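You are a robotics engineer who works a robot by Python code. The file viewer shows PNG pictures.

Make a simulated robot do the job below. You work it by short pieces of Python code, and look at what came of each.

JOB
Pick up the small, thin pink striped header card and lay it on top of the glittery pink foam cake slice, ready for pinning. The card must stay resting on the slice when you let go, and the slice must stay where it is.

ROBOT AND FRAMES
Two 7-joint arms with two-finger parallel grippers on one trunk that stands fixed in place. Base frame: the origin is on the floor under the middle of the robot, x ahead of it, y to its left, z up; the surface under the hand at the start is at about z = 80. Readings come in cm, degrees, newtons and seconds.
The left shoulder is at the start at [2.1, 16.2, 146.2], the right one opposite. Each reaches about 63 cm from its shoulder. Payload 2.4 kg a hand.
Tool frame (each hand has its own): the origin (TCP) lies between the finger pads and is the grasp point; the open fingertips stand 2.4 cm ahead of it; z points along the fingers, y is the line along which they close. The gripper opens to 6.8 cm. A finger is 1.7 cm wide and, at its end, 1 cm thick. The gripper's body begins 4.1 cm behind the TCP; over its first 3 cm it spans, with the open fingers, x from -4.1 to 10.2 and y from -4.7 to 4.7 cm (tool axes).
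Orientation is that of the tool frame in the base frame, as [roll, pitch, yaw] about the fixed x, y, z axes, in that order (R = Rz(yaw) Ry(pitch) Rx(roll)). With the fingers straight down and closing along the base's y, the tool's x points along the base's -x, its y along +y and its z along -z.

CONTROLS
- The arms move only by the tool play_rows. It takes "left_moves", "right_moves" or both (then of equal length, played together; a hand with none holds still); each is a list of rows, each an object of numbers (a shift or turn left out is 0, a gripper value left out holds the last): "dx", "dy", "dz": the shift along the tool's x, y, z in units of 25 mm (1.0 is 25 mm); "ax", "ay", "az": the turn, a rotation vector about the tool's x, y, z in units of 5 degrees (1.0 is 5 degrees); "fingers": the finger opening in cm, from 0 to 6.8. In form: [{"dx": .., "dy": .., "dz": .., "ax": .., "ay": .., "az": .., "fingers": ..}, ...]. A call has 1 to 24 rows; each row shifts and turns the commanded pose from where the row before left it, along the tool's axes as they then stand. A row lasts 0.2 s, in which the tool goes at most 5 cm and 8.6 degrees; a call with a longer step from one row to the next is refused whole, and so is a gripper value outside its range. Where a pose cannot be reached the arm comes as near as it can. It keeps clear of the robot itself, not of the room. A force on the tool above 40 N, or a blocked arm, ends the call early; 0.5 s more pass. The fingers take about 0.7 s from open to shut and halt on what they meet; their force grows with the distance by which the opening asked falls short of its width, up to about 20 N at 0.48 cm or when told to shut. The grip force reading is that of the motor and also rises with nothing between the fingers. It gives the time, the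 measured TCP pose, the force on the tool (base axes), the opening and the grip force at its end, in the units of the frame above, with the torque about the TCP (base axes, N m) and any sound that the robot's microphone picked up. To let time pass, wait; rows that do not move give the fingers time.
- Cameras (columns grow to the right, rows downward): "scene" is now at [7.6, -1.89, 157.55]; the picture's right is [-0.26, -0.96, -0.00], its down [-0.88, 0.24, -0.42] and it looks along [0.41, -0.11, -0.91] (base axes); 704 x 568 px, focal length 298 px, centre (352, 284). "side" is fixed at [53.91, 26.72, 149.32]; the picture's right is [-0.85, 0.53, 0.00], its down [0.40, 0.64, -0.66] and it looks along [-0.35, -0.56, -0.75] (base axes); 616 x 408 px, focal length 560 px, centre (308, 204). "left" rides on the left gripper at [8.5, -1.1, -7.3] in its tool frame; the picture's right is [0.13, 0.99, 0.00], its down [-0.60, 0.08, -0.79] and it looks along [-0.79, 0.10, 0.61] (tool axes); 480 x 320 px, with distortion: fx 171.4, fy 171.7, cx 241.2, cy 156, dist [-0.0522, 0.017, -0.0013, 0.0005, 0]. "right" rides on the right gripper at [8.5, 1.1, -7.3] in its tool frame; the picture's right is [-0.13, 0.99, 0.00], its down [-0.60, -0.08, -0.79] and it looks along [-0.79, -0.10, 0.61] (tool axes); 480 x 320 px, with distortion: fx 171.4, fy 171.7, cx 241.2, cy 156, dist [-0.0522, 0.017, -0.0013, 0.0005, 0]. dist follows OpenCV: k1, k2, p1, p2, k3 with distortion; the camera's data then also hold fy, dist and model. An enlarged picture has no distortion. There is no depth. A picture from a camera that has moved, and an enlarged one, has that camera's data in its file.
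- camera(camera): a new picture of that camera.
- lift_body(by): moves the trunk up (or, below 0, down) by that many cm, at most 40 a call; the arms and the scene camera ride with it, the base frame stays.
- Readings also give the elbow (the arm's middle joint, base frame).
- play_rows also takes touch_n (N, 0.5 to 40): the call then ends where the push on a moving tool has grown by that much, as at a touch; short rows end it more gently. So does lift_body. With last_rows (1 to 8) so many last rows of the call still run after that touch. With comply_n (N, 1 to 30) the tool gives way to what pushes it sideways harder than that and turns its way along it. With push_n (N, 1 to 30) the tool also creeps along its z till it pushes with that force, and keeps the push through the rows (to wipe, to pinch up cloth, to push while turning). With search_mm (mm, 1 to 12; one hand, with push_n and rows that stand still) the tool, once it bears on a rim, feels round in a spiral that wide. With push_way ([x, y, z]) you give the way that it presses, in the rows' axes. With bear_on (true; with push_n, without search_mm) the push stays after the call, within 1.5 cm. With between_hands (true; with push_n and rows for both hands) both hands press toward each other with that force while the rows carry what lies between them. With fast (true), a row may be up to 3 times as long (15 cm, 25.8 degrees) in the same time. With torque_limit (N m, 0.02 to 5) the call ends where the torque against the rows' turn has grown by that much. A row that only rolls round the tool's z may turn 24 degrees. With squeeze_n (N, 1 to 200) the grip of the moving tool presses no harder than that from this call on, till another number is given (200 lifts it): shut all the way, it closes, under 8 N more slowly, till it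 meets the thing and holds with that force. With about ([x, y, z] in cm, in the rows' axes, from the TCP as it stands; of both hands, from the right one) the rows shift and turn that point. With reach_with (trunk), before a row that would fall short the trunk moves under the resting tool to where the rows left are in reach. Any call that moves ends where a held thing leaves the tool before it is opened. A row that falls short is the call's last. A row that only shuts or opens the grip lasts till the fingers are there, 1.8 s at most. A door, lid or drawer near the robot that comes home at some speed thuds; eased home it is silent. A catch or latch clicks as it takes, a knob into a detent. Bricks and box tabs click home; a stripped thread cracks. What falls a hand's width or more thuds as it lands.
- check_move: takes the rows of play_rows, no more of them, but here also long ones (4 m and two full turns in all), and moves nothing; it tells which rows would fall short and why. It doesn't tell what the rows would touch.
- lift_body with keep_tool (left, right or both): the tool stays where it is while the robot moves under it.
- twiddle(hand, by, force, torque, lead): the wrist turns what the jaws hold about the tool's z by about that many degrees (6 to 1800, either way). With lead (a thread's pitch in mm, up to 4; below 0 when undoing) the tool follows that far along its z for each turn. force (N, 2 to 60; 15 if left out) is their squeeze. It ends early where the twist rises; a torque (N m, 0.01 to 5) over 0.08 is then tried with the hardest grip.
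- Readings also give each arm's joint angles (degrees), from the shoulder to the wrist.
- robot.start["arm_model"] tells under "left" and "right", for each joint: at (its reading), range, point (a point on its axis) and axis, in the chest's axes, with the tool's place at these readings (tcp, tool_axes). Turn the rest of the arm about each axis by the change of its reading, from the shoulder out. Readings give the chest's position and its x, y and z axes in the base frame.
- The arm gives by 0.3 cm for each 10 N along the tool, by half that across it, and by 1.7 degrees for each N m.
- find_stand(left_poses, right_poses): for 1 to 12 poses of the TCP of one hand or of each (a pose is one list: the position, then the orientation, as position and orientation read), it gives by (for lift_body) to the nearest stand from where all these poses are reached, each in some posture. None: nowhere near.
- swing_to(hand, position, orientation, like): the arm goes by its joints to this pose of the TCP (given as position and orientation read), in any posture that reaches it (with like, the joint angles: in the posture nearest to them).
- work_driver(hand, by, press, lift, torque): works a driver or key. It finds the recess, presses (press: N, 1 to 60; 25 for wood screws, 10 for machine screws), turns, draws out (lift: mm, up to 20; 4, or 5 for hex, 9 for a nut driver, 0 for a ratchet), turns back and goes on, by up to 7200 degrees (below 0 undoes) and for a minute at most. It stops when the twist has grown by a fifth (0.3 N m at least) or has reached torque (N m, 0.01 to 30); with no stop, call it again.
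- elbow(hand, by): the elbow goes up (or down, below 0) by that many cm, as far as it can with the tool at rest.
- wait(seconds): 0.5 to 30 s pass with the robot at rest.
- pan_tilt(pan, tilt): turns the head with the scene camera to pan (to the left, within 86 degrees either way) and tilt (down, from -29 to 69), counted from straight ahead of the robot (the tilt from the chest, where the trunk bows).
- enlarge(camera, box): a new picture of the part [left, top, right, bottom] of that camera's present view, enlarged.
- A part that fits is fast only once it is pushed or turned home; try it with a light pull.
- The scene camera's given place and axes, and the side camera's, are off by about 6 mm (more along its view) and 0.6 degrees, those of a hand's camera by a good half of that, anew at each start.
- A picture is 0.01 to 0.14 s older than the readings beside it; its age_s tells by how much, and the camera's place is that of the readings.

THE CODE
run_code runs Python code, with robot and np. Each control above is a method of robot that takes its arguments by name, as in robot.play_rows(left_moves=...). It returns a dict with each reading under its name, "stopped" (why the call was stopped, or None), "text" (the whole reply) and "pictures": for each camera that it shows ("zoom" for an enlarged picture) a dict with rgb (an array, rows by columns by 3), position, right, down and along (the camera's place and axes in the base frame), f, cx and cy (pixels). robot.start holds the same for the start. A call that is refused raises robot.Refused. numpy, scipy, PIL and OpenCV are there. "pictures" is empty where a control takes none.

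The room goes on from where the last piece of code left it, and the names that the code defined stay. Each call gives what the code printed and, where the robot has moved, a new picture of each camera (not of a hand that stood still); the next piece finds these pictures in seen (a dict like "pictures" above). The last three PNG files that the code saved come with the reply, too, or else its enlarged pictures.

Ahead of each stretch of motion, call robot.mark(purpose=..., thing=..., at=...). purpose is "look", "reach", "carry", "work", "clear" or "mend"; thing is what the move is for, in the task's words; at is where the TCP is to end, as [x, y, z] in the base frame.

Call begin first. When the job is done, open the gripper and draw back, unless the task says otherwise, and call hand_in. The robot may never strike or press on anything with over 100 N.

Request:
begin()

```text
The code runs in /workdir/runs/start0.
clock: 0.0
left_position: [22.66, -1.1, 105.96]
left_orientation: [179.9, 0.0, -179.8]
left_force: [0.6, -0.1, 0.7]
left_ft_torque: [-0.02, 0.02, -0.01]
left_gripper_width: 6.81
left_finger_force: 0.0
left_joint angles: [6.3, 0.3, -44.5, 92.5, 4.5, -96.6, 44.8]
left_elbow: [6.61, 14.4, 122.71]
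right_position: [23.09, -23.24, 101.11]
right_orientation: [-180.0, 0.0, -179.9]
right_force: [0.1, 0.1, 0.0]
right_ft_torque: [0.0, 0.01, -0.03]
right_gripper_width: 6.81
right_finger_force: 0.1
right_joint angles: [-6.6, 28.8, -14.9, 92.1, 26.1, -78.0, 14.3]
right_elbow: [2.24, -27.24, 124.85]
trunk travel left (down, up): [-67.5, 17.5]
chest position: [0.43, -0.17, 146.16]
chest axes: [[1.0, 0.0004, -0.0063], [-0.0004, 1.0, 0.0014], [0.0063, -0.0014, 1.0]]
head pan, tilt: [-15.3, 65.0]
at 0 s; pictures: scene, right, left, side
```

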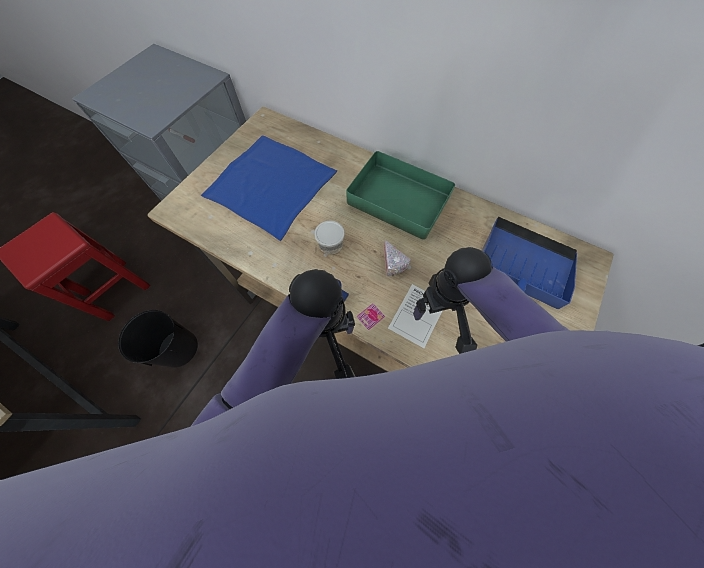

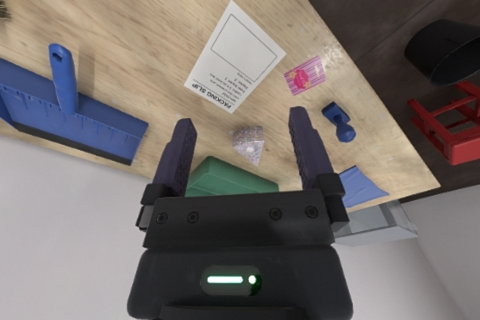

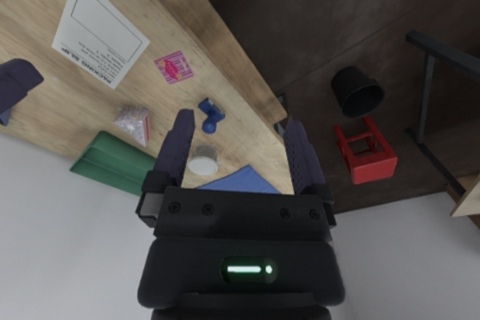

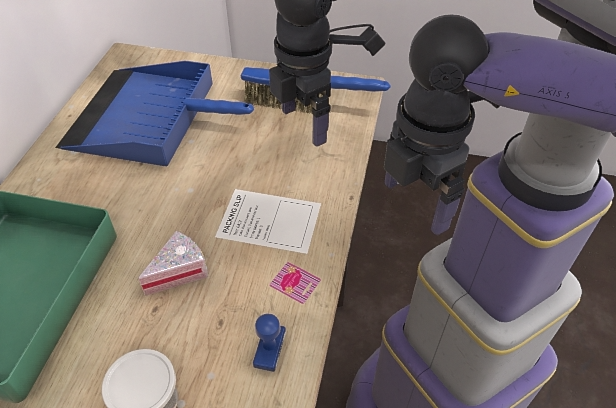

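```python
from PIL import Image
import cv2
print(robot.start.keys())
for k,v in robot.start['pictures'].items():
    print(k,{a:b for a,b in v.items() if a!='rgb'})
Z={}
def zoom(name,cam,box):
    r=robot.enlarge(camera=cam,box=box)
    p=r['pictures']['zoom']
    Z[name]=p
    Image.fromarray(p['rgb']).save(name+'.png')
    print(name,p['rgb'].shape,{a:b for a,b in p.items() if a!='rgb'})
    return p
zoom('side_card','side',[245,248,349,318])
zoom('side_cake','side',[121,226,225,298])
zoom('scene_both','scene',[325,228,445,345])
print(robot.start['arm_model'])
```

```text
dict_keys(['stopped', 'text', 'clock', 'left_position', 'left_orientation', 'left_force', 'left_ft_torque', 'left_gripper_width', 'left_finger_force', 'left_joint angles', 'left_elbow', 'right_position', 'right_orientation', 'right_force', 'right_ft_torque', 'right_gripper_width', 'right_finger_force', 'right_joint angles', 'right_elbow', 'trunk travel left (down, up)', 'chest position', 'chest axes', 'head pan, tilt', 'pictures', 'arm_model'])
scene {'position': array([  7.6 ,  -1.89, 157.55]), 'right': array([-2.631e-01, -9.648e-01, -8.000e-04]), 'down': array([-0.8753,  0.239 , -0.4204]), 'along': array([ 0.4058, -0.1099, -0.9073]), 'f': 298.3, 'cx': 352.0, 'cy': 284.0, 'age_s': 0.028}
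right {'position': array([ 14.51, -22.09, 108.57]), 'right': array([1.287e-01, 9.917e-01, 9.000e-04]), 'down': array([ 0.6049, -0.0792,  0.7924]), 'along': array([ 0.7859, -0.1013, -0.61  ]), 'f': 171.4, 'cx': 241.2, 'cy': 156.0, 'fy': 171.7, 'dist': array([-0.0522,  0.017 , -0.0013,  0.0005,  0.    ]), 'model': 'radial', 'age_s': 0.047}
left {'position': array([ 14.15,  -2.3 , 113.2 ]), 'right': array([-1.296e-01,  9.916e-01,  9.000e-04]), 'down': array([0.605 , 0.0784, 0.7924]), 'along': array([ 0.7857,  0.1033, -0.61  ]), 'f': 171.4, 'cx': 241.2, 'cy': 156.0, 'fy': 171.7, 'dist': array([-0.0522,  0.017 , -0.0013,  0.0005,  0.    ]), 'model': 'radial', 'age_s': 0.029}
side {'position': array([ 53.91,  26.72, 149.32]), 'right': array([-0.8462,  0.5329,  0.    ]), 'down': array([ 0.4   ,  0.6351, -0.6608]), 'along': array([-0.3522, -0.5592, -0.7506]), 'f': 560.5, 'cx': 308.0, 'cy': 204.0, 'age_s': 0.083}
side_card (408, 616, 3) {'position': array([ 53.91,  26.72, 149.32]), 'right': array([-0.8462,  0.5329,  0.    ]), 'down': array([ 0.4   ,  0.6351, -0.6608]), 'along': array([-0.3522, -0.5592, -0.7506]), 'f': 3266.8, 'cx': 372.1, 'cy': -256.5, 'age_s': 0.083}
side_cake (408, 616, 3) {'position': array([ 53.91,  26.72, 149.32]), 'right': array([-0.8462,  0.5329,  0.    ]), 'down': array([ 0.4   ,  0.6351, -0.6608]), 'along': array([-0.3522, -0.5592, -0.7506]), 'f': 3176.1, 'cx': 1073.0, 'cy': -124.7, 'age_s': 0.083}
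scene_both (568, 704, 3) {'position': array([  7.6 ,  -1.89, 157.55]), 'right': array([-2.631e-01, -9.648e-01, -8.000e-04]), 'down': array([-0.8753,  0.239 , -0.4204]), 'along': array([ 0.4058, -0.1099, -0.9073]), 'f': 1448.1, 'cx': 191.8, 'cy': 271.9, 'age_s': 0.028}
{'left': {'at': [6.27, 0.33, -44.46, 92.53, 4.46, -96.56, 44.83], 'range': [[-66.0, 170.0], [-23.0, 147.0], [-147.0, 147.0], [2.0, 144.0], [-164.0, 164.0], [-115.0, 115.0], [-172.0, 172.0]], 'point': [[1.66, 10.32, 0.02], [1.66, 16.43, 0.01], [2.46, 16.46, -7.12], [6.19, 14.7, -23.56], [11.53, 9.69, -25.3], [22.11, -0.82, -23.5], [22.15, -0.83, -29.0]], 'axis': [[0.0, -1.0, 0.0014], [0.9938, 0.0002, 0.1114], [-0.1114, -0.0043, 0.9938], [-0.6956, -0.7138, -0.0811], [-0.7041, 0.6998, -0.1204], [-0.7046, -0.7096, -0.004], [-0.0072, 0.0016, 1.0]], 'slides': [False, False, False, False, False, False, False], 'tcp': [22.22, -0.85, -40.1], 'tool_axes': [[-1.0, -0.0005, -0.0072], [-0.0005, 1.0, -0.0016], [0.0072, -0.0016, -1.0]]}, 'right': {'at': [-6.62, 28.84, -14.86, 92.07, 26.13, -78.01, 14.3], 'range': [[-66.0, 170.0], [-23.0, 147.0], [-147.0, 147.0], [2.0, 144.0], [-164.0, 164.0], [-115.0, 115.0], [-172.0, 172.0]], 'point': [[1.66, -9.9, 0.04], [1.66, -16.01, 0.05], [0.95, -19.48, -6.19], [1.77, -27.0, -21.36], [8.31, -26.53, -25.08], [22.56, -22.91, -28.09], [22.61, -22.92, -33.59]], 'axis': [[0.0, -1.0, 0.0014], [-0.9936, 0.0002, 0.113], [-0.099, -0.4837, -0.8696], [0.3075, -0.846, 0.4355], [0.9493, 0.2416, -0.201], [0.2475, -0.9689, 0.0046], [0.0078, -0.0028, -1.0]], 'slides': [False, False, False, False, False, False, False], 'tcp': [22.69, -22.95, -44.69], 'tool_axes': [[-1.0, -0.0006, -0.0078], [-0.0005, 1.0, -0.0028], [0.0078, -0.0028, -1.0]]}}
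at 0 s; pictures: side_card.png, side_cake.png, scene_both.png
```

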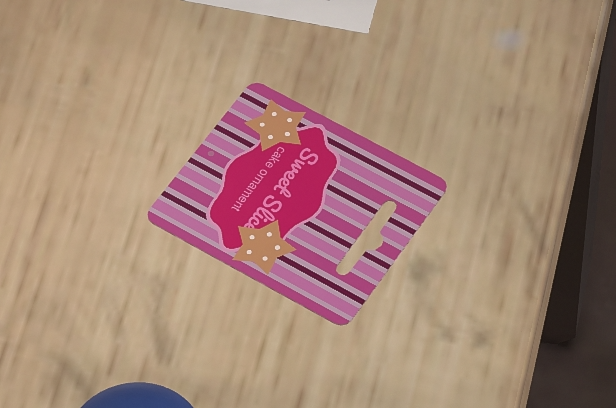

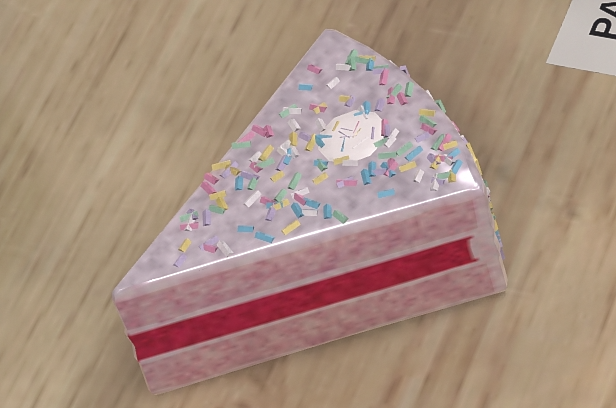

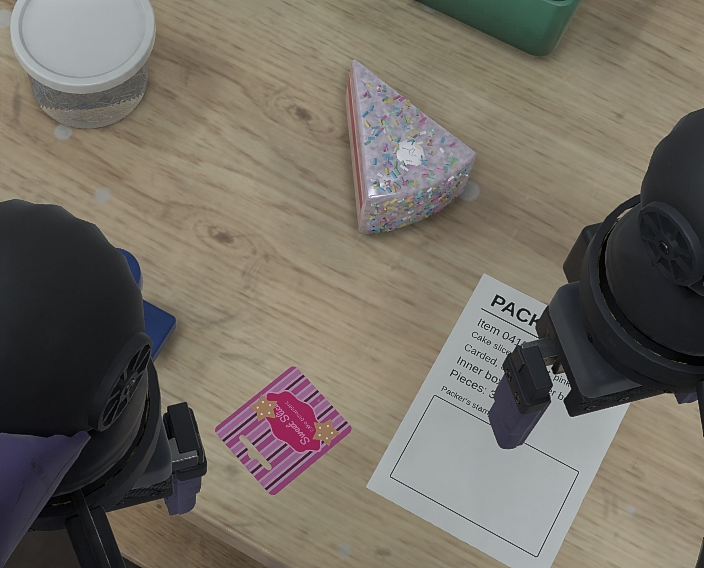

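```python
def ray(p,u,v):
    if 'dist' in p and p.get('dist') is not None:
        K=np.array([[p['f'],0,p['cx']],[0,p.get('fy',p['f']),p['cy']],[0,0,1]])
        xy=cv2.undistortPoints(np.array([[[u,v]]],float),K,np.array(p['dist']))[0,0]
    else:
        xy=((u-p['cx'])/p['f'],(v-p['cy'])/p.get('fy',p['f']))
    d=np.array(p['along'])+xy[0]*np.array(p['right'])+xy[1]*np.array(p['down'])
    return np.array(p['position'],float),d/np.linalg.norm(d)
def onz(p,u,v,z):
    o,d=ray(p,u,v); return o+d*(z-o[2])/d[2]
def tri(*obs):
    A=np.zeros((3,3));b=np.zeros(3);rs=[]
    for p,u,v in obs:
        o,d=ray(p,u,v);M=np.eye(3)-np.outer(d,d);A+=M;b+=M@o;rs.append((o,M))
    x=np.linalg.solve(A,b)
    return x.round(2),[round(float(np.linalg.norm(M@(x-o))),2) for o,M in rs]
def proj(p,X):
    d=np.array(X,float)-np.array(p['position'])
    x=d@np.array(p['right']);y=d@np.array(p['down']);z=d@np.array(p['along'])
    if p.get('dist') is not None:
        K=np.array([[p['f'],0,p['cx']],[0,p.get('fy',p['f']),p['cy']],[0,0,1]])
        return cv2.projectPoints(np.array([[x,y,z]]),np.zeros(3),np.zeros(3),K,np.array(p['dist']))[0][0,0]
    return np.array([p['cx']+p['f']*x/z,p['cy']+p.get('fy',p['f'])*y/z])
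np.set_printoptions(precision=2,suppress=True)
sc=Z['scene_both'];sd=Z['side_card'];sk=Z['side_cake']
for a,b in [((294,363),(144,218)),((354,429),(253,79)),((273,498),(450,183)),((212,430),(346,328))]:
    print('card',tri((sc,*a),(sd,*b)),onz(sc,*a,80),onz(sd,*b,80))
for a,b in [((354,60),(114,294)),((475,153),(329,29)),((366,197),(482,186)),((361,233),(507,291)),((484,274),(547,64))]:
    print('cake',tri((sc,*a),(sk,*b)))
print('paper',tri((sc,367,487),(sd,368,33)))
zoom('r_card','right',[265,35,355,125])
zoom('l_card','left',[130,25,235,135])
zoom('r_cake','right',[215,112,290,172])
```

```text
card (array([ 34.88, -15.02,  80.01]), [0.48, 0.48]) [ 35.19 -15.42  80.  ] [ 34.67 -14.56  80.  ]
card (array([ 30.29, -17.21,  79.88]), [0.38, 0.38]) [ 30.5  -17.52  80.  ] [ 30.17 -16.76  80.  ]
card (array([ 27.71, -11.72,  79.89]), [0.33, 0.33]) [ 27.88 -11.99  80.  ] [ 27.61 -11.35  80.  ]
card (array([32.27, -9.47, 80.12]), [0.38, 0.38]) [32.54 -9.8  80.  ] [32.06 -9.17 80.  ]
cake (array([ 50.78, -23.28,  84.35]), [0.59, 0.59])
cake (array([ 42.95, -28.11,  84.35]), [0.52, 0.52])
cake (array([ 41.77, -21.09,  84.65]), [0.49, 0.49])
cake (array([ 41.78, -21.28,  79.82]), [0.56, 0.56])
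cake (array([ 37.47, -27.61,  79.57]), [0.46, 0.46])
paper (array([ 26.94, -16.9 ,  79.8 ]), [0.36, 0.36])
r_card (320, 480, 3) {'position': array([ 14.51, -22.09, 108.57]), 'right': array([0.13, 0.99, 0.  ]), 'down': array([ 0.6 , -0.08,  0.79]), 'along': array([ 0.79, -0.1 , -0.61]), 'f': 585.4, 'cx': -1.6, 'cy': 425.7, 'age_s': 0.047}
l_card (320, 480, 3) {'position': array([ 14.15,  -2.3 , 113.2 ]), 'right': array([-0.13,  0.99,  0.  ]), 'down': array([0.6 , 0.08, 0.79]), 'along': array([ 0.79,  0.1 , -0.61]), 'f': 479.7, 'cx': 410.1, 'cy': 378.6, 'age_s': 0.029}
r_cake (320, 480, 3) {'position': array([ 14.51, -22.09, 108.57]), 'right': array([0.13, 0.99, 0.  ]), 'down': array([ 0.6 , -0.08,  0.79]), 'along': array([ 0.79, -0.1 , -0.61]), 'f': 911.0, 'cx': 179.3, 'cy': 234.6, 'age_s': 0.047}
at 0 s; pictures: r_card.png, l_card.png, r_cake.png
```

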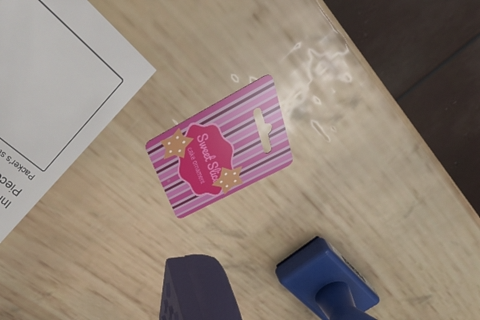

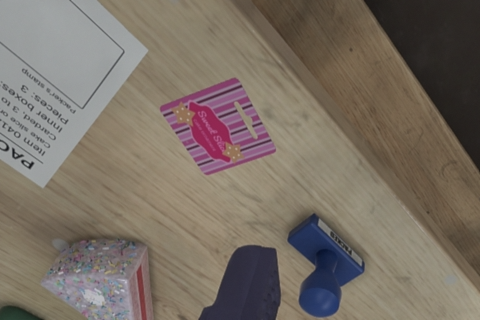

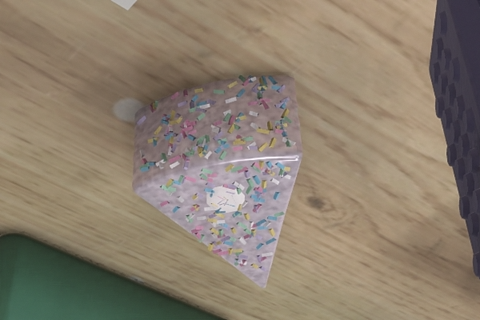

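```python
S=robot.start['pictures']
for uv in [(388,80),(360,205),(340,300),(318,405)]: print('edge side',onz(S['side'],*uv,80))
for uv in [(608,0),(527,405)]: print('edge sidezoom',onz(sd,*uv,80))
for uv in [(320,0),(479,218)]: print('edge r',onz(Z['r_card'],*uv,80))
for uv in [(176,220),(144,143),(270,72),(294,160)]: print('card r',onz(Z['r_card'],*uv,80))
for uv in [(205,176),(159,106),(237,76),(277,152)]: print('card l',onz(Z['l_card'],*uv,80))
for uv in [(276,268),(318,237),(379,297)]: print('stamp',onz(Z['r_card'],*uv,81))
zoom('s_fing','side',[270,85,350,150])
zoom('s_fing2','side',[375,160,475,240])
zoom('r_fing','right',[150,90,350,210])
for yaw in (115.7,-64.3):
  for y2 in (115.7,150,189):
    r=robot.find_stand(right_poses=[[31.3,-13.4,82.4,180,0,yaw],[31.3,-13.4,92,180,0,yaw],[44.8,-24.2,86.8,180,0,y2],[44.8,-24.2,94,180,0,y2]])
    print(yaw,y2,r['text'])
```

```text
edge side [-10.49 -44.81  80.  ]
edge side [ 14.26 -20.18  80.  ]
edge side [27.27 -6.99 80.  ]
edge side [38.2   4.12 80.  ]
edge sidezoom [ 20.92 -13.95  80.  ]
edge sidezoom [29.51 -5.05 80.  ]
edge r [ 24.55 -10.02  80.  ]
edge r [36.23  1.68 80.  ]
card r [ 34.21 -14.78  80.  ]
card r [ 29.65 -16.8   80.  ]
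card r [ 27.11 -11.41  80.  ]
card r [31.5  -9.25 80.  ]
card l [ 34.72 -14.73  80.  ]
card l [ 30.1  -16.71  80.  ]
card l [ 27.63 -11.39  80.  ]
card l [32.22 -9.34 80.  ]
stamp [37.42 -9.02 81.  ]
stamp [35.59 -7.25 81.  ]
stamp [40.43 -2.36 81.  ]
s_fing (408, 616, 3) {'position': array([ 53.91,  26.72, 149.32]), 'right': array([-0.85,  0.53,  0.  ]), 'down': array([ 0.4 ,  0.64, -0.66]), 'along': array([-0.35, -0.56, -0.75]), 'f': 3518.1, 'cx': 295.4, 'cy': 747.0, 'age_s': 0.083}
s_fing2 (408, 616, 3) {'position': array([ 53.91,  26.72, 149.32]), 'right': array([-0.85,  0.53,  0.  ]), 'down': array([ 0.4 ,  0.64, -0.66]), 'along': array([-0.35, -0.56, -0.75]), 'f': 2858.5, 'cx': -288.7, 'cy': 224.4, 'age_s': 0.083}
r_fing (320, 480, 3) {'position': array([ 14.51, -22.09, 108.57]), 'right': array([0.13, 0.99, 0.  ]), 'down': array([ 0.6 , -0.08,  0.79]), 'along': array([ 0.79, -0.1 , -0.61]), 'f': 402.6, 'cx': 218.5, 'cy': 174.1, 'age_s': 0.047}
115.7 115.7 by: -40.0
115.7 150 by: -40.0
115.7 189 by: -40.0
-64.3 115.7 by: -40.0
-64.3 150 by: -40.0
-64.3 189 by: -40.0
at 0 s; pictures: scene, side, s_fing.png, s_fing2.png, r_fing.png
```

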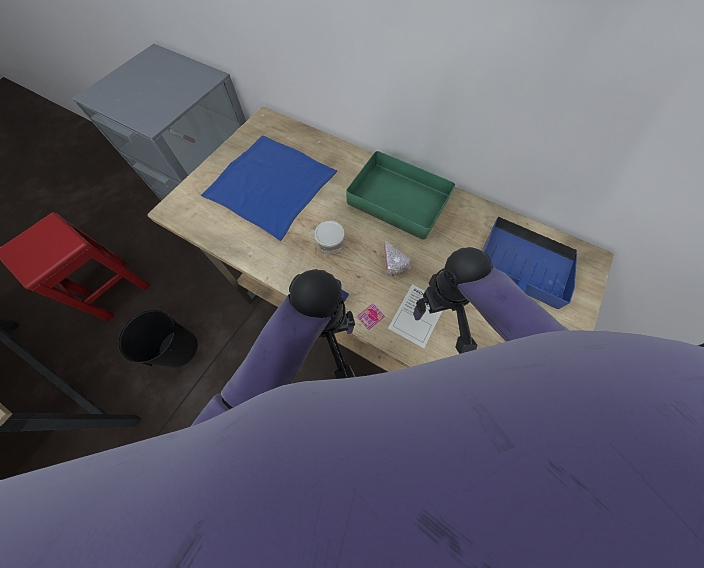

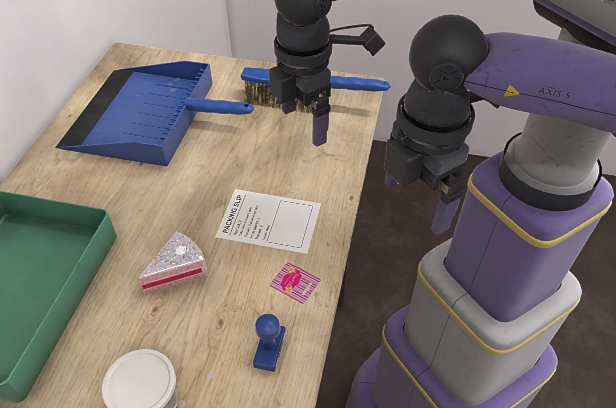

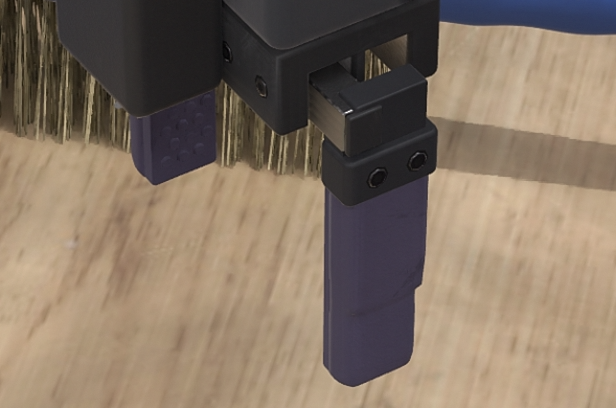

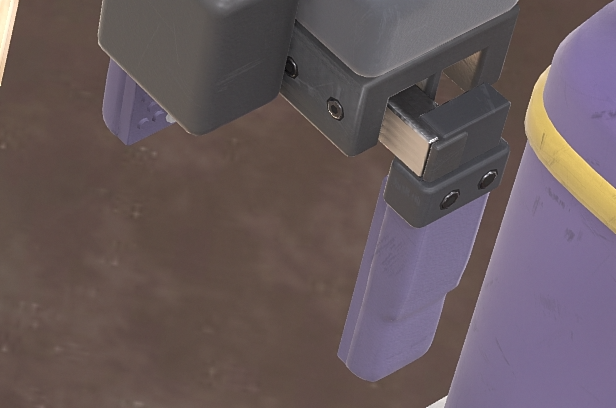

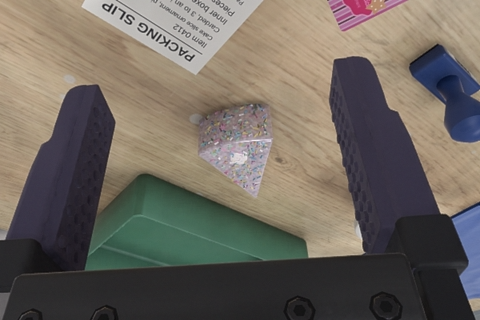

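```python
from scipy.spatial.transform import Rotation as Ro
from scipy.optimize import least_squares
AM=robot.start['arm_model']
def fk(hand,q,dz=0):
    m=AM[hand];R=np.eye(3);t=np.zeros(3);pts=[]
    for i in range(7):
        p=np.array(m['point'][i]);a=np.array(m['axis'][i]);a=a/np.linalg.norm(a)
        pts.append(R@p+t)
        Ri=Ro.from_rotvec(a*np.radians(q[i]-m['at'][i])).as_matrix()
        t=R@(p-Ri@p)+t;R=R@Ri
    C=np.array(robot.start['chest axes']).T;c=np.array(robot.start['chest position'])+[0,0,dz]
    return C@(R@np.array(m['tcp'])+t)+c,C@R@np.array(m['tool_axes']).T,[C@p+c for p in pts]
def rpy(o): return Ro.from_euler('xyz',o,degrees=True)
def ik(hand,pos,ori,dz,q0=None):
    m=AM[hand];q0=np.array(m['at'] if q0 is None else q0);lo,hi=np.array(m['range']).T
    def f(q):
        p,R,_=fk(hand,q,dz)
        return np.r_[p-pos,30*Ro.from_matrix(R@rpy(ori).as_matrix().T).as_rotvec(),0.002*(q-q0)]
    s=least_squares(f,np.clip(q0,lo+1,hi-1),bounds=(lo,hi))
    return s.x,np.linalg.norm(s.fun[:6]),fk(hand,s.x,dz)[2][3]
for dz in (-15,-20,-25,-28,-30,-32,-35,-40):
    print('dz',dz)
    print('  L keep',*ik('left',[22.66,-1.1,105.96],[180,0,180],dz))
    print('  R keep',*ik('right',[23.09,-23.24,101.1],[180,0,180],dz))
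    print('  R card',*ik('right',[31.1,-13.2,82.4],[180,0,115],dz))
    print('  R cake',*ik('right',[44.8,-24.2,86.8],[180,0,150],dz))
for P in ([31.1,-13.2,82.4,180,0,115],[44.8,-24.2,86.8,180,0,150],[44.3,-24.2,86.8,180,0,150]):
    print(robot.find_stand(right_poses=[P])['text'])
```

```text
dz -15
  L keep [  44.22   13.39  -67.82  117.87   51.17 -115.     86.45] 0.002293090810254408 [ 19.35  19.44 114.73]
  R keep [  -5.09   37.95   -3.83  125.02   40.05 -109.95   24.94] 0.0007685923525396688 [  2.94 -30.76 112.05]
  R card [ 16.92   0.74 -10.61  53.68   3.98 -70.01  73.63] 0.0018559741476666858 [ 11.43 -16.01 109.  ]
  R cake [ 50.49  10.95 -18.66  13.02  23.7  -59.16  22.76] 4.79794151079736 [ 21.87 -19.9  117.97]
dz -20
  L keep [  57.75   13.56  -69.51  121.28   67.01 -115.     96.76] 0.00228092156766264 [ 22.68  19.49 114.17]
  R keep [   1.41   47.01   -4.66  131.52   53.72 -115.     35.53] 0.0012064216826775625 [  5.05 -33.54 109.77]
  R card [ 11.92   0.93  -8.68  74.24   2.67 -85.66  73.14] 0.0009731745435851855 [  9.48 -16.18 103.27]
  R cake [ 55.89  11.72 -21.25  13.05  25.84 -66.01  22.77] 2.481786529645628 [ 22.97 -20.11 114.87]
dz -25
  L keep [  69.38   12.68  -67.74  121.91   80.74 -115.    103.15] 0.002243256209251697 [ 24.75  19.15 113.62]
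  R keep [  12.23   58.44   -8.39  135.23   70.61 -115.     46.64] 0.001650746753973842 [  7.31 -36.37 109.16]
  R card [ 10.87   0.58  -7.57  88.48   1.99 -98.95  72.66] 0.0008125396628705023 [  9.07 -16.08  98.14]
  R cake [ 61.42  11.9  -18.21  13.25  22.51 -73.51  22.21] 0.5751841024881186 [ 23.95 -20.31 112.  ]
dz -28
  L keep [  75.91   12.05  -65.95  120.94   88.19 -115.    105.49] 0.0022182800388774004 [ 25.5   18.92 113.31]
  R keep [  21.2    63.75  -11.68  135.99   80.04 -115.     51.31] 0.001973581797287838 [  8.45 -37.4  108.78]
  R card [  11.58    0.13   -6.99   95.26    1.58 -106.5    72.3 ] 0.0008217675123538567 [  9.35 -15.92  95.23]
  R cake [ 57.87  14.25 -16.33  28.35  21.44 -84.88  25.  ] 0.007690711890476944 [ 23.18 -21.35 107.79]
dz -30
  L keep [  80.19   11.67  -64.69  119.73   92.82 -115.    106.47] 0.0022011172551519953 [ 25.82  18.79 113.12]
  R keep [  28.58   66.77  -15.    135.86   86.02 -115.     53.73] 0.0022877428754083324 [  9.1  -37.9  108.53]
  R card [  12.55   -0.27   -6.61   99.17    1.24 -111.43   71.99] 0.0008481438109759493 [  9.74 -15.77  93.36]
  R cake [ 56.17  15.63 -15.59  37.05  21.61 -91.48  26.63] 0.0043050725402101865 [ 22.75 -21.95 105.26]
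dz -32
  L keep [  84.45   11.33  -63.49  118.08   97.2  -115.    107.  ] 0.002183967439614526 [ 26.    18.67 112.94]
  R keep [  37.38   69.37  -19.7   135.22   91.73 -115.     55.63] 0.002739527699970882 [  9.65 -38.26 108.3 ]
  R card [  13.64  -11.74    3.41  102.63  -13.48 -115.     58.61] 0.002818162171079293 [ 10.08 -11.47  91.97]
  R cake [ 56.    16.54 -15.1   42.63  21.88 -96.63  27.69] 0.003200334294771066 [ 22.64 -22.34 103.26]
dz -35
  L keep [  90.9    10.97  -62.03  114.82  103.27 -115.    106.95] 0.002161147280345606 [ 25.99  18.55 112.69]
  R keep [  53.81   72.41  -30.13  133.33   99.66 -115.     57.53] 0.0037451232829975962 [ 10.27 -38.59 107.97]
  R card [  24.43   23.27  -28.82  107.04   34.5  -115.    101.52] 0.002904615964850974 [ 13.4  -24.47  91.62]
  R cake [  57.18   17.48  -14.59   48.18   22.31 -103.1    28.76] 0.0024678913288495316 [ 22.77 -22.74 100.75]
dz -40
  L keep [ 102.09   10.76  -61.17  107.31  112.24 -115.    104.54] 0.0021625547219139432 [ 25.24  18.48 112.34]
  R keep [  89.65   74.37  -57.21  127.88  111.04 -115.     58.19] 0.00584158785859075 [ 10.67 -38.62 107.51]
  R card [  38.5    33.73  -40.36  112.26   54.02 -115.    116.47] 0.003105377364823243 [ 16.57 -28.06  91.06]
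  R cake [  61.54   18.3   -14.15   52.82   22.88 -111.88   29.72] 0.002043074291925139 [ 23.42 -23.08  97.4 ]
by: -30.0
by: -50.0
by: -50.0
at 0 s; pictures: scene, side
```

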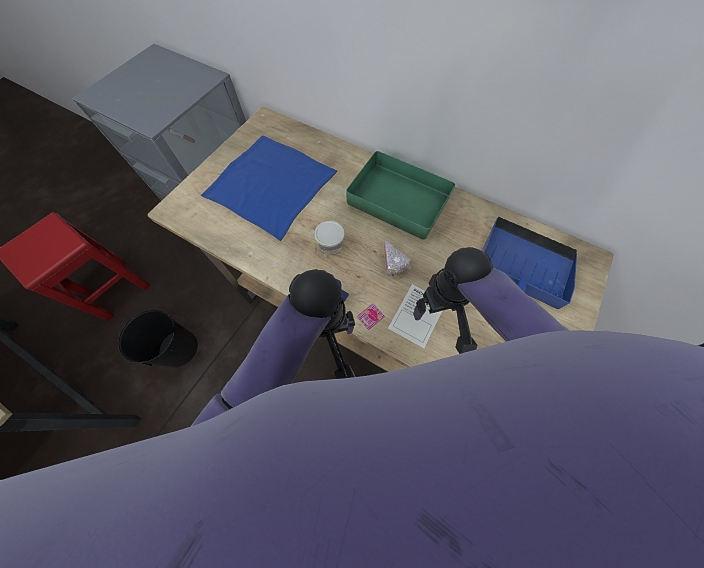

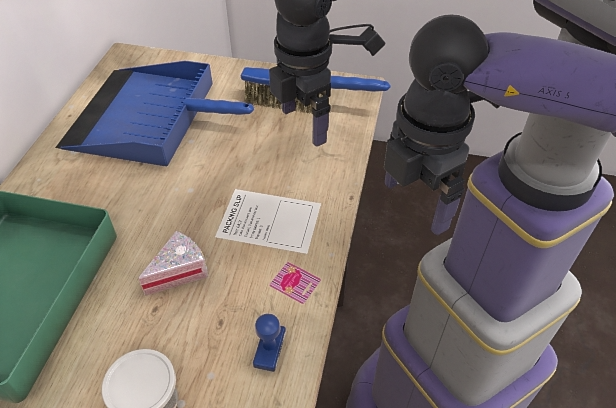

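```python
from scipy.spatial.transform import Slerp
def rows_from(p0,R0,poses,fingers=None):
    rows=[];p=np.array(p0,float);R=R0
    for i,(p1,R1) in enumerate(poses):
        d=R.inv().apply(np.array(p1)-p)/2.5;a=np.degrees((R.inv()*R1).as_rotvec())/5
        r=dict(dx=d[0],dy=d[1],dz=d[2],ax=a[0],ay=a[1],az=a[2]);r={k:float(v) for k,v in r.items()}
        if fingers is not None: r['fingers']=float(fingers[i] if hasattr(fingers,'__len__') else fingers)
        rows.append(r);p=np.array(p1,float);R=R1
    return rows
def line(st,hand,p1,o1,n,fingers=None,ease=True):
    p0=np.array(st[hand+'_position']);R0=rpy(st[hand+'_orientation']);R1=R0 if o1 is None else rpy(o1)
    sl=Slerp([0,1],Ro.concatenate([R0,R1]));ps=[]
    for i in range(1,n+1):
        s=i/n
        if ease: s=s*s*(3-2*s)
        ps.append((p0+(np.array(p1)-p0)*s,sl(min(s,1))))
    return rows_from(p0,R0,ps,fingers)
st=robot.start
rr=line(st,'right',[31.1,-13.15,100],[180,0,115],12)
lr=line(st,'left',[22.7,14,106],None,12)
c=robot.check_move(left_moves=lr,right_moves=rr);print(c['text'])
```

```text
every row is in reach
at 0 s; pictures: scene, side
```

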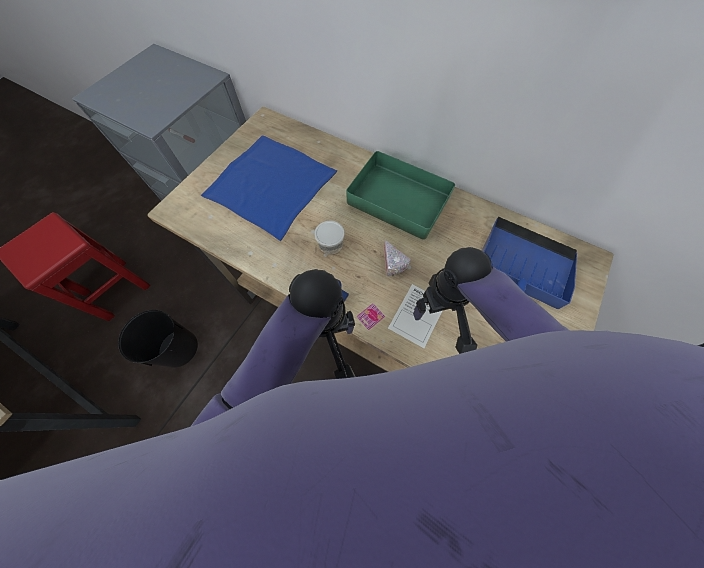

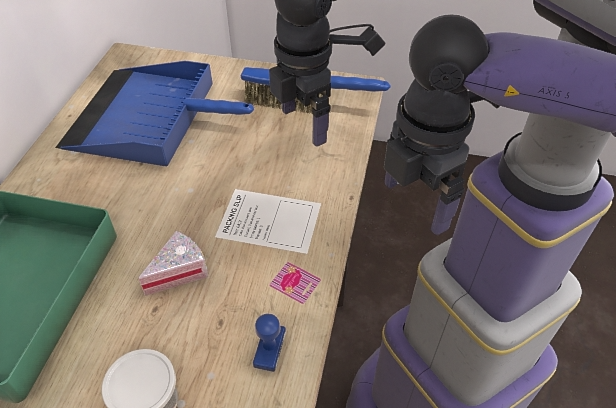

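```python
robot.mark(purpose='reach',thing='pink striped header card',at=[31.1,-13.15,87])
st=robot.play_rows(left_moves=lr,right_moves=rr);print(st['text'])
P1=st['pictures']
if not st['stopped']:
    st=robot.lift_body(by=-13);print(st['text'])
```

```text
clock: 3.6
left_position: [22.57, 13.9, 106.01]
left_orientation: [179.9, 0.0, -179.8]
left_force: [-0.3, -0.2, -0.4]
left_ft_torque: [0.01, 0.01, -0.03]
left_gripper_width: 6.81
left_finger_force: 0.1
left_joint angles: [-3.2, 24.6, -27.7, 108.6, 19.9, -93.2, 32.4]
left_elbow: [2.99, 25.25, 123.83]
right_position: [30.96, -13.11, 100.24]
right_orientation: [179.9, 0.1, 114.9]
right_force: [0.2, -0.9, 0.8]
right_ft_torque: [-0.01, 0.0, 0.03]
right_gripper_width: 6.81
right_finger_force: 0.0
right_joint angles: [12.1, -0.6, -7.2, 68.1, 0.8, -79.7, 72.1]
right_elbow: [9.65, -15.8, 123.52]
left joints allow a turn about the tool's z of: [270.0, -110.0]
right joints allow a turn about the tool's z of: [40.0, -280.0]
trunk travel left (down, up): [-67.5, 17.5]
chest position: [0.47, 0.01, 146.19]
chest axes: [[1.0, 0.0, -0.0067], [0.0, 1.0, -0.0004], [0.0067, 0.0004, 1.0]]
head pan, tilt: [-15.3, 65.0]
clock: 5.7
left_position: [22.57, 14.14, 92.88]
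left_orientation: [180.0, 0.0, -179.8]
left_force: [-0.7, -0.1, 0.2]
left_ft_torque: [0.0, -0.01, 0.03]
left_gripper_width: 6.81
left_finger_force: 0.0
left_joint angles: [-4.0, 23.3, -25.9, 109.5, 18.4, -93.8, 30.8]
left_elbow: [2.83, 24.66, 110.74]
right_position: [31.15, -12.93, 87.24]
right_orientation: [180.0, 0.1, 114.9]
right_force: [0.4, -0.8, -0.1]
right_ft_torque: [0.01, 0.01, 0.02]
right_gripper_width: 6.81
right_finger_force: 0.1
right_joint angles: [11.7, -7.3, 3.1, 69.6, -7.9, -79.9, 64.8]
right_elbow: [9.41, -13.29, 110.2]
trunk travel left (down, up): [-54.5, 30.5]
chest position: [0.87, 0.09, 133.16]
chest axes: [[0.9997, 0.0, -0.0225], [0.0, 1.0, -0.0006], [0.0225, 0.0006, 0.9997]]
head pan, tilt: [-15.3, 65.0]
at 6 s; pictures: scene, right, left, side
```

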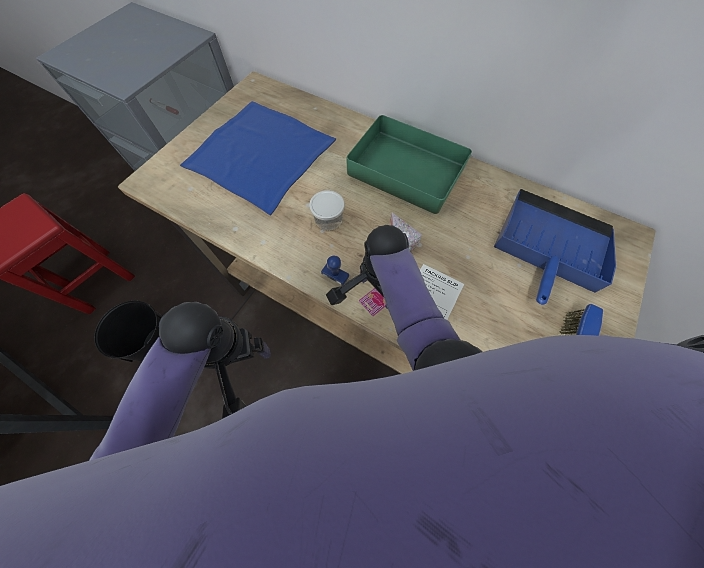

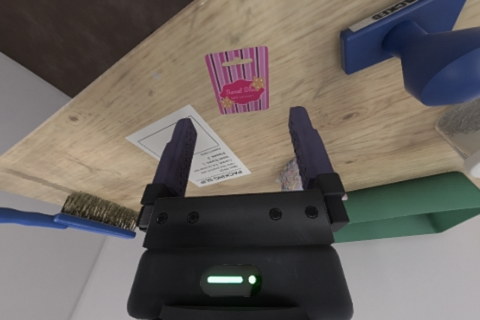

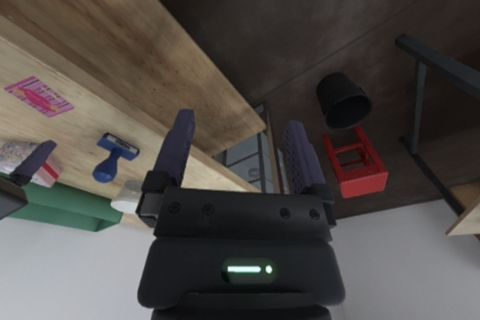

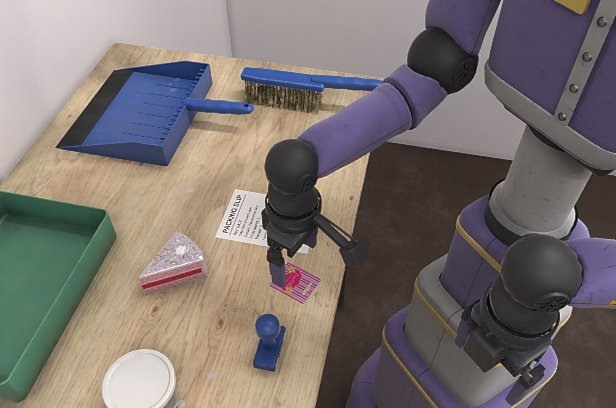

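```python
st=robot.lift_body(by=-16,keep_tool='right');print(st['text'])
zoom('r_card2','right',[165,35,315,135])
zoom('s_card2','side',[245,238,349,318])
```

```text
clock: 6.7
left_position: [22.67, 14.02, 91.19]
left_orientation: [180.0, 0.0, -179.8]
left_force: [0.2, 0.7, 0.5]
left_ft_torque: [-0.02, -0.02, -0.01]
left_gripper_width: 6.81
left_finger_force: 0.0
left_joint angles: [-3.9, 23.3, -25.8, 109.5, 18.3, -93.8, 30.7]
left_elbow: [2.93, 24.46, 108.91]
right_position: [31.12, -12.98, 87.23]
right_orientation: [-180.0, 0.1, 114.9]
right_force: [-0.1, -0.6, 0.3]
right_ft_torque: [0.01, -0.02, 0.0]
right_gripper_width: 6.81
right_finger_force: 0.1
right_joint angles: [10.4, -7.8, 3.0, 76.5, -8.3, -85.1, 64.0]
right_elbow: [8.61, -13.31, 108.4]
right hand out of reach, approached as far as the arm can: row 1
trunk travel left (down, up): [-52.6, 32.3]
chest position: [1.05, 0.06, 131.46]
chest axes: [[0.9997, 0.0, -0.0263], [0.0, 1.0, -0.0005], [0.0263, 0.0005, 0.9997]]
head pan, tilt: [-15.3, 65.0]
r_card2 (320, 480, 3) {'position': array([28.35, -4.84, 94.58]), 'right': array([0.95, 0.3 , 0.  ]), 'down': array([ 0.18, -0.58,  0.79]), 'along': array([ 0.24, -0.76, -0.61]), 'f': 532.2, 'cx': 244.1, 'cy': 385.1, 'age_s': 0.053}
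s_card2 (408, 616, 3) {'position': array([ 53.91,  26.72, 149.32]), 'right': array([-0.85,  0.53,  0.  ]), 'down': array([ 0.4 ,  0.64, -0.66]), 'along': array([-0.35, -0.56, -0.75]), 'f': 2858.5, 'cx': 364.1, 'cy': -173.4, 'age_s': 0.09}
at 7 s; pictures: scene, left, side, r_card2.png, s_card2.png
```

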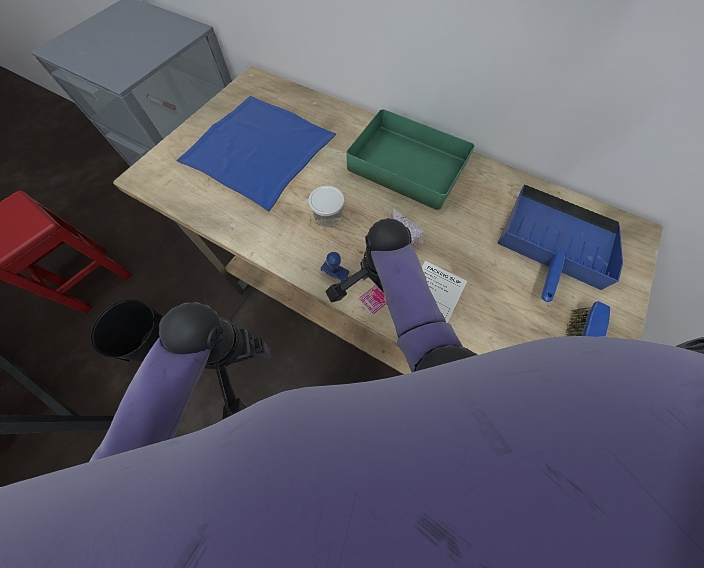

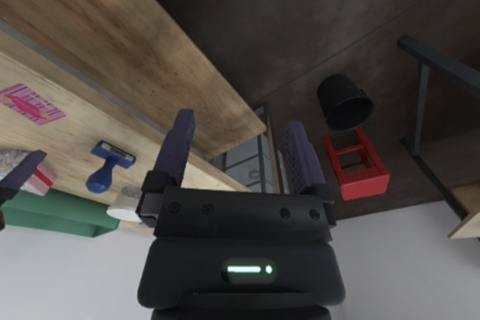

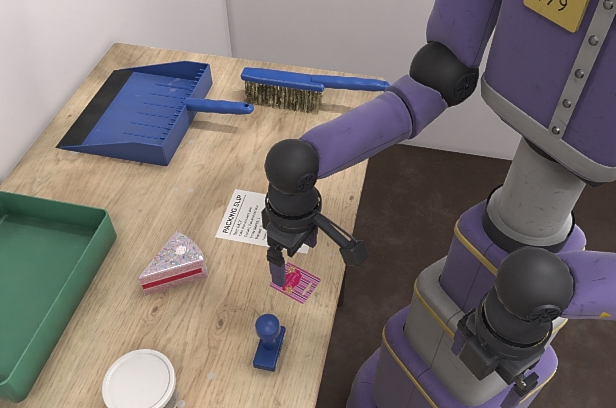

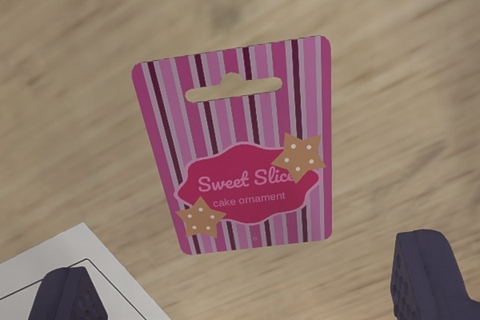

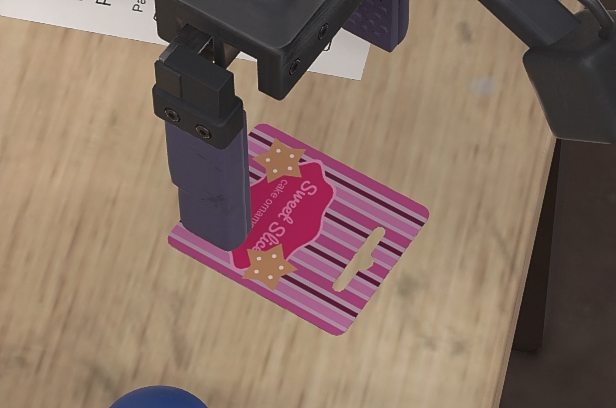

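```python
def card_fit(p,z):
    hsv=cv2.cvtColor(p['rgb'],cv2.COLOR_RGB2HSV).astype(int);rgb=p['rgb'].astype(int)
    m=((rgb[...,2]-rgb[...,1]>4)&(rgb[...,0]-rgb[...,1]>15)&(rgb[...,0]>rgb[...,2])).astype(np.uint8)
    m=cv2.morphologyEx(m,cv2.MORPH_CLOSE,np.ones((5,5),np.uint8))
    cs,_=cv2.findContours(m,cv2.RETR_EXTERNAL,cv2.CHAIN_APPROX_NONE);c=max(cs,key=cv2.contourArea)[:,0]
    W=np.array([onz(p,u+.5,v+.5,z)[:2] for u,v in c],np.float32)
    return cv2.minAreaRect(W)
for z in (79.8,80,80.2):
    for k in ('r_card2','r_card','l_card','side_card'): print(z,k,card_fit(Z[k],z))
p=Z['r_card2'];Rt=rpy(st['right_orientation']);pt=np.array(st['right_position'])
for uv in [(85,267),(396,234)]:
    w=onz(p,*uv,pt[2]-2.4);print('tip',w,Rt.inv().apply(w-pt))
print(robot.check_move(right_moves=line(st,'right',pt+[0,0,14],None,7,ease=False))['text'])
print(robot.check_move(right_moves=line(st,'right',[31.1,-13.1,82.2],None,4,ease=False))['text'])
ps=[(np.array(a,float),rpy([180,0,y])) for a,y in [([31.1,-13.1,82.4],115),([31.5,-13.5,86],115),([34,-16,89],120),([38,-19,89],130),([41,-21.5,89],140),([44.8,-24.2,89],150)]]
print(robot.check_move(right_moves=rows_from(pt,Rt,ps))['text'])
```

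```text
79.8 r_card2 ((30.911283493041992, -12.927099227905273), (5.144392013549805, 6.151561737060547), 25.336732864379883)
79.8 r_card ((30.79814338684082, -12.952228546142578), (5.084798812866211, 6.099843502044678), 25.138751983642578)
79.8 l_card ((31.303075790405273, -13.12008285522461), (5.054813861846924, 6.052847862243652), 24.99583625793457)
79.8 side_card ((31.068119049072266, -13.070755958557129), (5.042693614959717, 6.051069259643555), 25.573667526245117)
80 r_card2 ((30.876625061035156, -12.817665100097656), (5.074776649475098, 6.068319320678711), 25.336721420288086)
80 r_card ((30.68491554260254, -13.015751838684082), (5.049452781677246, 6.057435989379883), 25.13881492614746)
80 l_card ((31.200359344482422, -13.055291175842285), (5.024542331695557, 6.016603469848633), 24.995840072631836)
80 side_card ((31.133832931518555, -12.956284523010254), (5.028189659118652, 6.033658504486084), 25.573715209960938)
80.2 r_card2 ((30.841964721679688, -12.708230972290039), (5.0051655769348145, 5.98507833480835), 25.336742401123047)
80.2 r_card ((30.571683883666992, -13.079275131225586), (5.014102935791016, 6.015033721923828), 25.138778686523438)
80.2 l_card ((31.097644805908203, -12.99050235748291), (4.99427604675293, 5.980358600616455), 24.995838165283203)
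80.2 side_card ((31.199542999267578, -12.841813087463379), (5.013680458068848, 6.016251087188721), 25.573705673217773)
tip [ 27.28 -13.73  84.83] [ 0.94 -3.8   2.4 ]
tip [ 33.72 -10.74  84.83] [0.95 3.3  2.4 ]
every row is in reach
every row is in reach
right hand would fall short: row 6 (row 6: the arm is stretched; short by 4.8 cm and 10.0 degrees; the last pose is in reach with the trunk moved by -15.0 cm; with reach_with the robot looks for a place from which the rows are in reach)
at 7 s; pictures: scene, side
```

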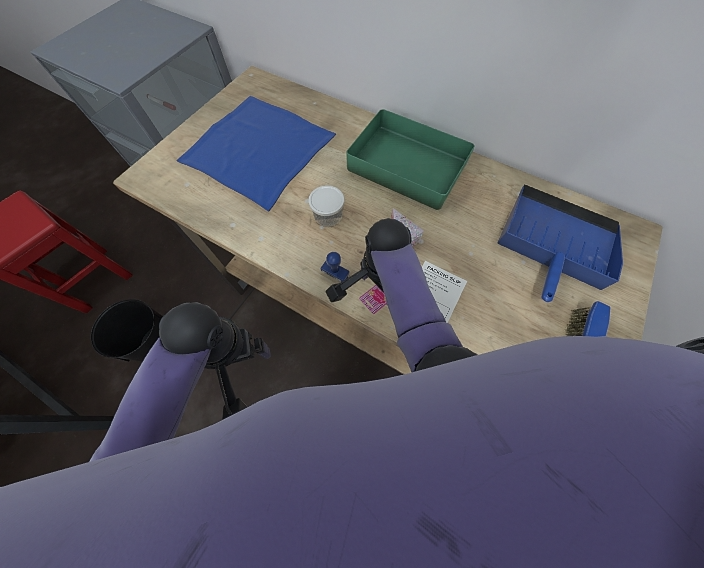

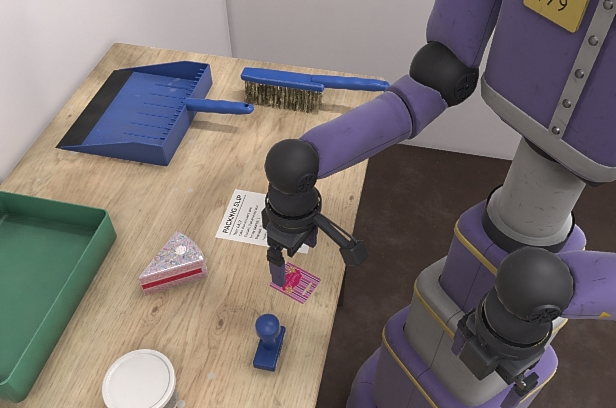

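```python
robot.mark(purpose='reach',thing='pink striped header card',at=[31.1,-12.9,82.4])
Rg=rpy([180,0,115.3])
zs=[86.6,85.4,84.2,83.4,83.0]
ps=[(np.array([31.1,-12.9,z]),Rg) for z in zs]
st=robot.play_rows(right_moves=rows_from(st['right_position'],rpy(st['right_orientation']),ps,5.8));print(st['text'])
zoom('r_card3','right',[165,65,315,165])
zoom('s_card3','side',[245,238,349,318])
```

```text
clock: 7.9
left_position: [22.65, 14.02, 91.16]
left_orientation: [179.9, 0.0, -179.8]
left_force: [0.1, -0.3, -0.2]
left_ft_torque: [0.03, 0.02, 0.02]
left_gripper_width: 6.81
left_finger_force: 0.0
left_joint angles: [-3.9, 23.2, -25.9, 109.4, 18.2, -93.8, 30.7]
left_elbow: [2.93, 24.46, 108.91]
right_position: [31.11, -13.06, 83.06]
right_orientation: [-179.8, 0.0, 115.3]
right_force: [-1.0, 1.6, -0.8]
right_ft_torque: [-0.01, 0.02, -0.02]
right_gripper_width: 5.82
right_finger_force: 0.1
right_joint angles: [14.3, -6.9, 3.6, 59.7, -7.9, -72.5, 65.0]
right_elbow: [10.41, -13.51, 108.87]
right joints allow a turn about the tool's z of: [40.0, -280.0]
trunk travel left (down, up): [-52.6, 32.3]
chest position: [1.05, 0.06, 131.47]
chest axes: [[0.9997, 0.0, -0.0263], [0.0, 1.0, -0.0005], [0.0263, 0.0005, 0.9997]]
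head pan, tilt: [-15.3, 65.0]
r_card3 (320, 480, 3) {'position': array([28.31, -4.93, 90.24]), 'right': array([ 0.95,  0.31, -0.  ]), 'down': array([ 0.19, -0.58,  0.79]), 'along': array([ 0.24, -0.76, -0.61]), 'f': 537.3, 'cx': 244.1, 'cy': 290.9, 'age_s': 0.039}
s_card3 (408, 616, 3) {'position': array([ 53.91,  26.72, 149.32]), 'right': array([-0.85,  0.53,  0.  ]), 'down': array([ 0.4 ,  0.64, -0.66]), 'along': array([-0.35, -0.56, -0.75]), 'f': 2858.5, 'cx': 364.1, 'cy': -173.4, 'age_s': 0.075}
at 8 s; pictures: scene, right, side, r_card3.png, s_card3.png
```

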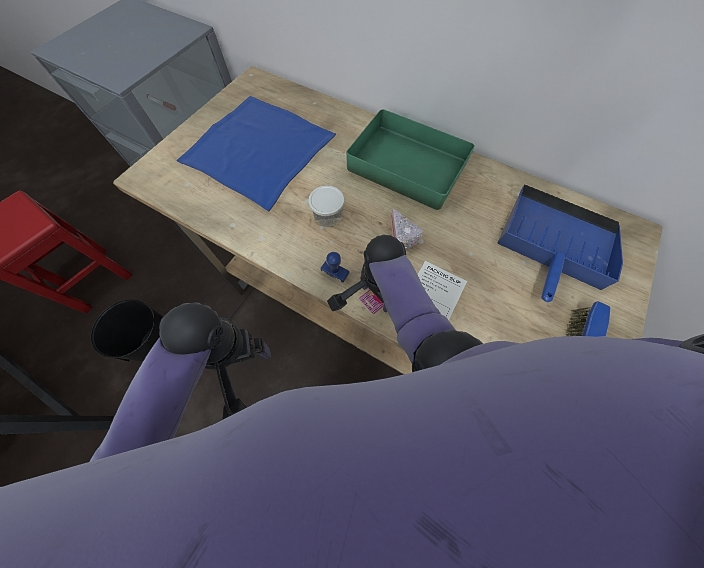

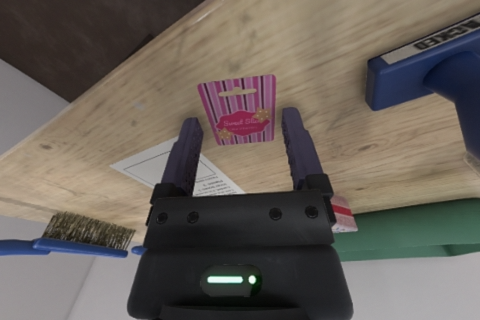

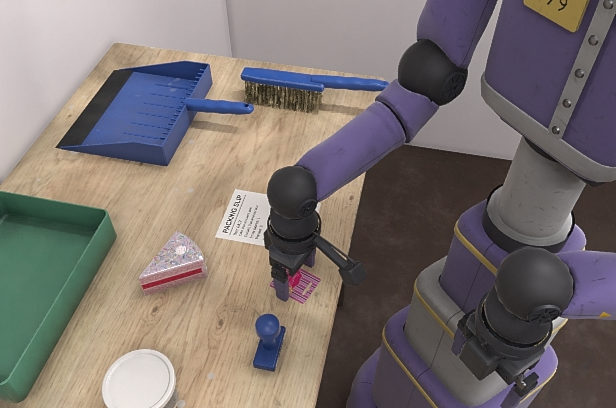

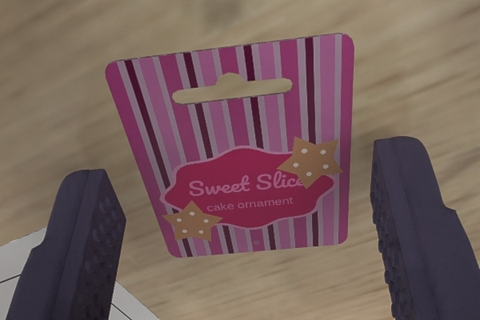

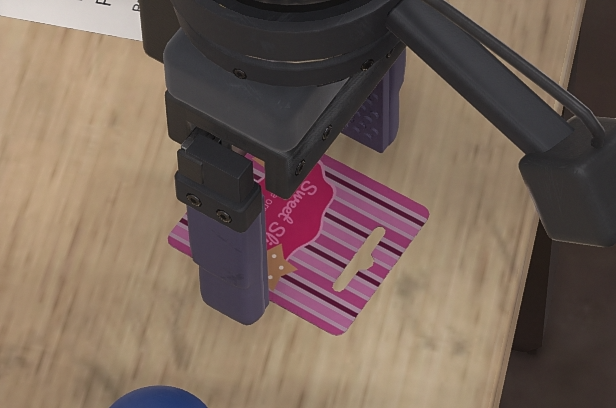

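```python
p=Z['r_card3'];Rt=rpy(st['right_orientation']);pt=np.array(st['right_position'])
for z in (79.9,80,80.1,80.2):
    c=card_fit(p,z);print(z,c,Rt.inv().apply(np.r_[c[0],z]-pt))
for uv in [(104,169),(126,221),(374,140),(370,196)]:
    w=onz(p,*uv,pt[2]-2.4);print('tip',w,Rt.inv().apply(w-pt))
```

```text
79.9 ((30.94462013244629, -13.108099937438965), (5.129770278930664, 6.141671657562256), 25.285236358642578) [ 0.03 -0.16  3.16]
80 ((30.919145584106445, -13.029007911682129), (5.080158710479736, 6.082275390625), 25.285396575927734) [ 0.11 -0.15  3.06]
80.1 ((30.893659591674805, -12.94991397857666), (5.030549049377441, 6.0228776931762695), 25.285261154174805) [ 0.19 -0.14  2.96]
80.2 ((30.8681697845459, -12.870819091796875), (4.980936527252197, 5.963481903076172), 25.285154342651367) [ 0.27 -0.13  2.86]
tip [ 27.74 -13.51  80.66] [ 1.03 -3.23  2.41]
tip [ 28.45 -15.02  80.66] [-0.64 -3.23  2.41]
tip [ 33.16 -10.91  80.66] [1.06 2.78 2.39]
tip [ 33.86 -12.38  80.66] [-0.56  2.79  2.39]
at 8 s; pictures: none, as the robot has not moved
```

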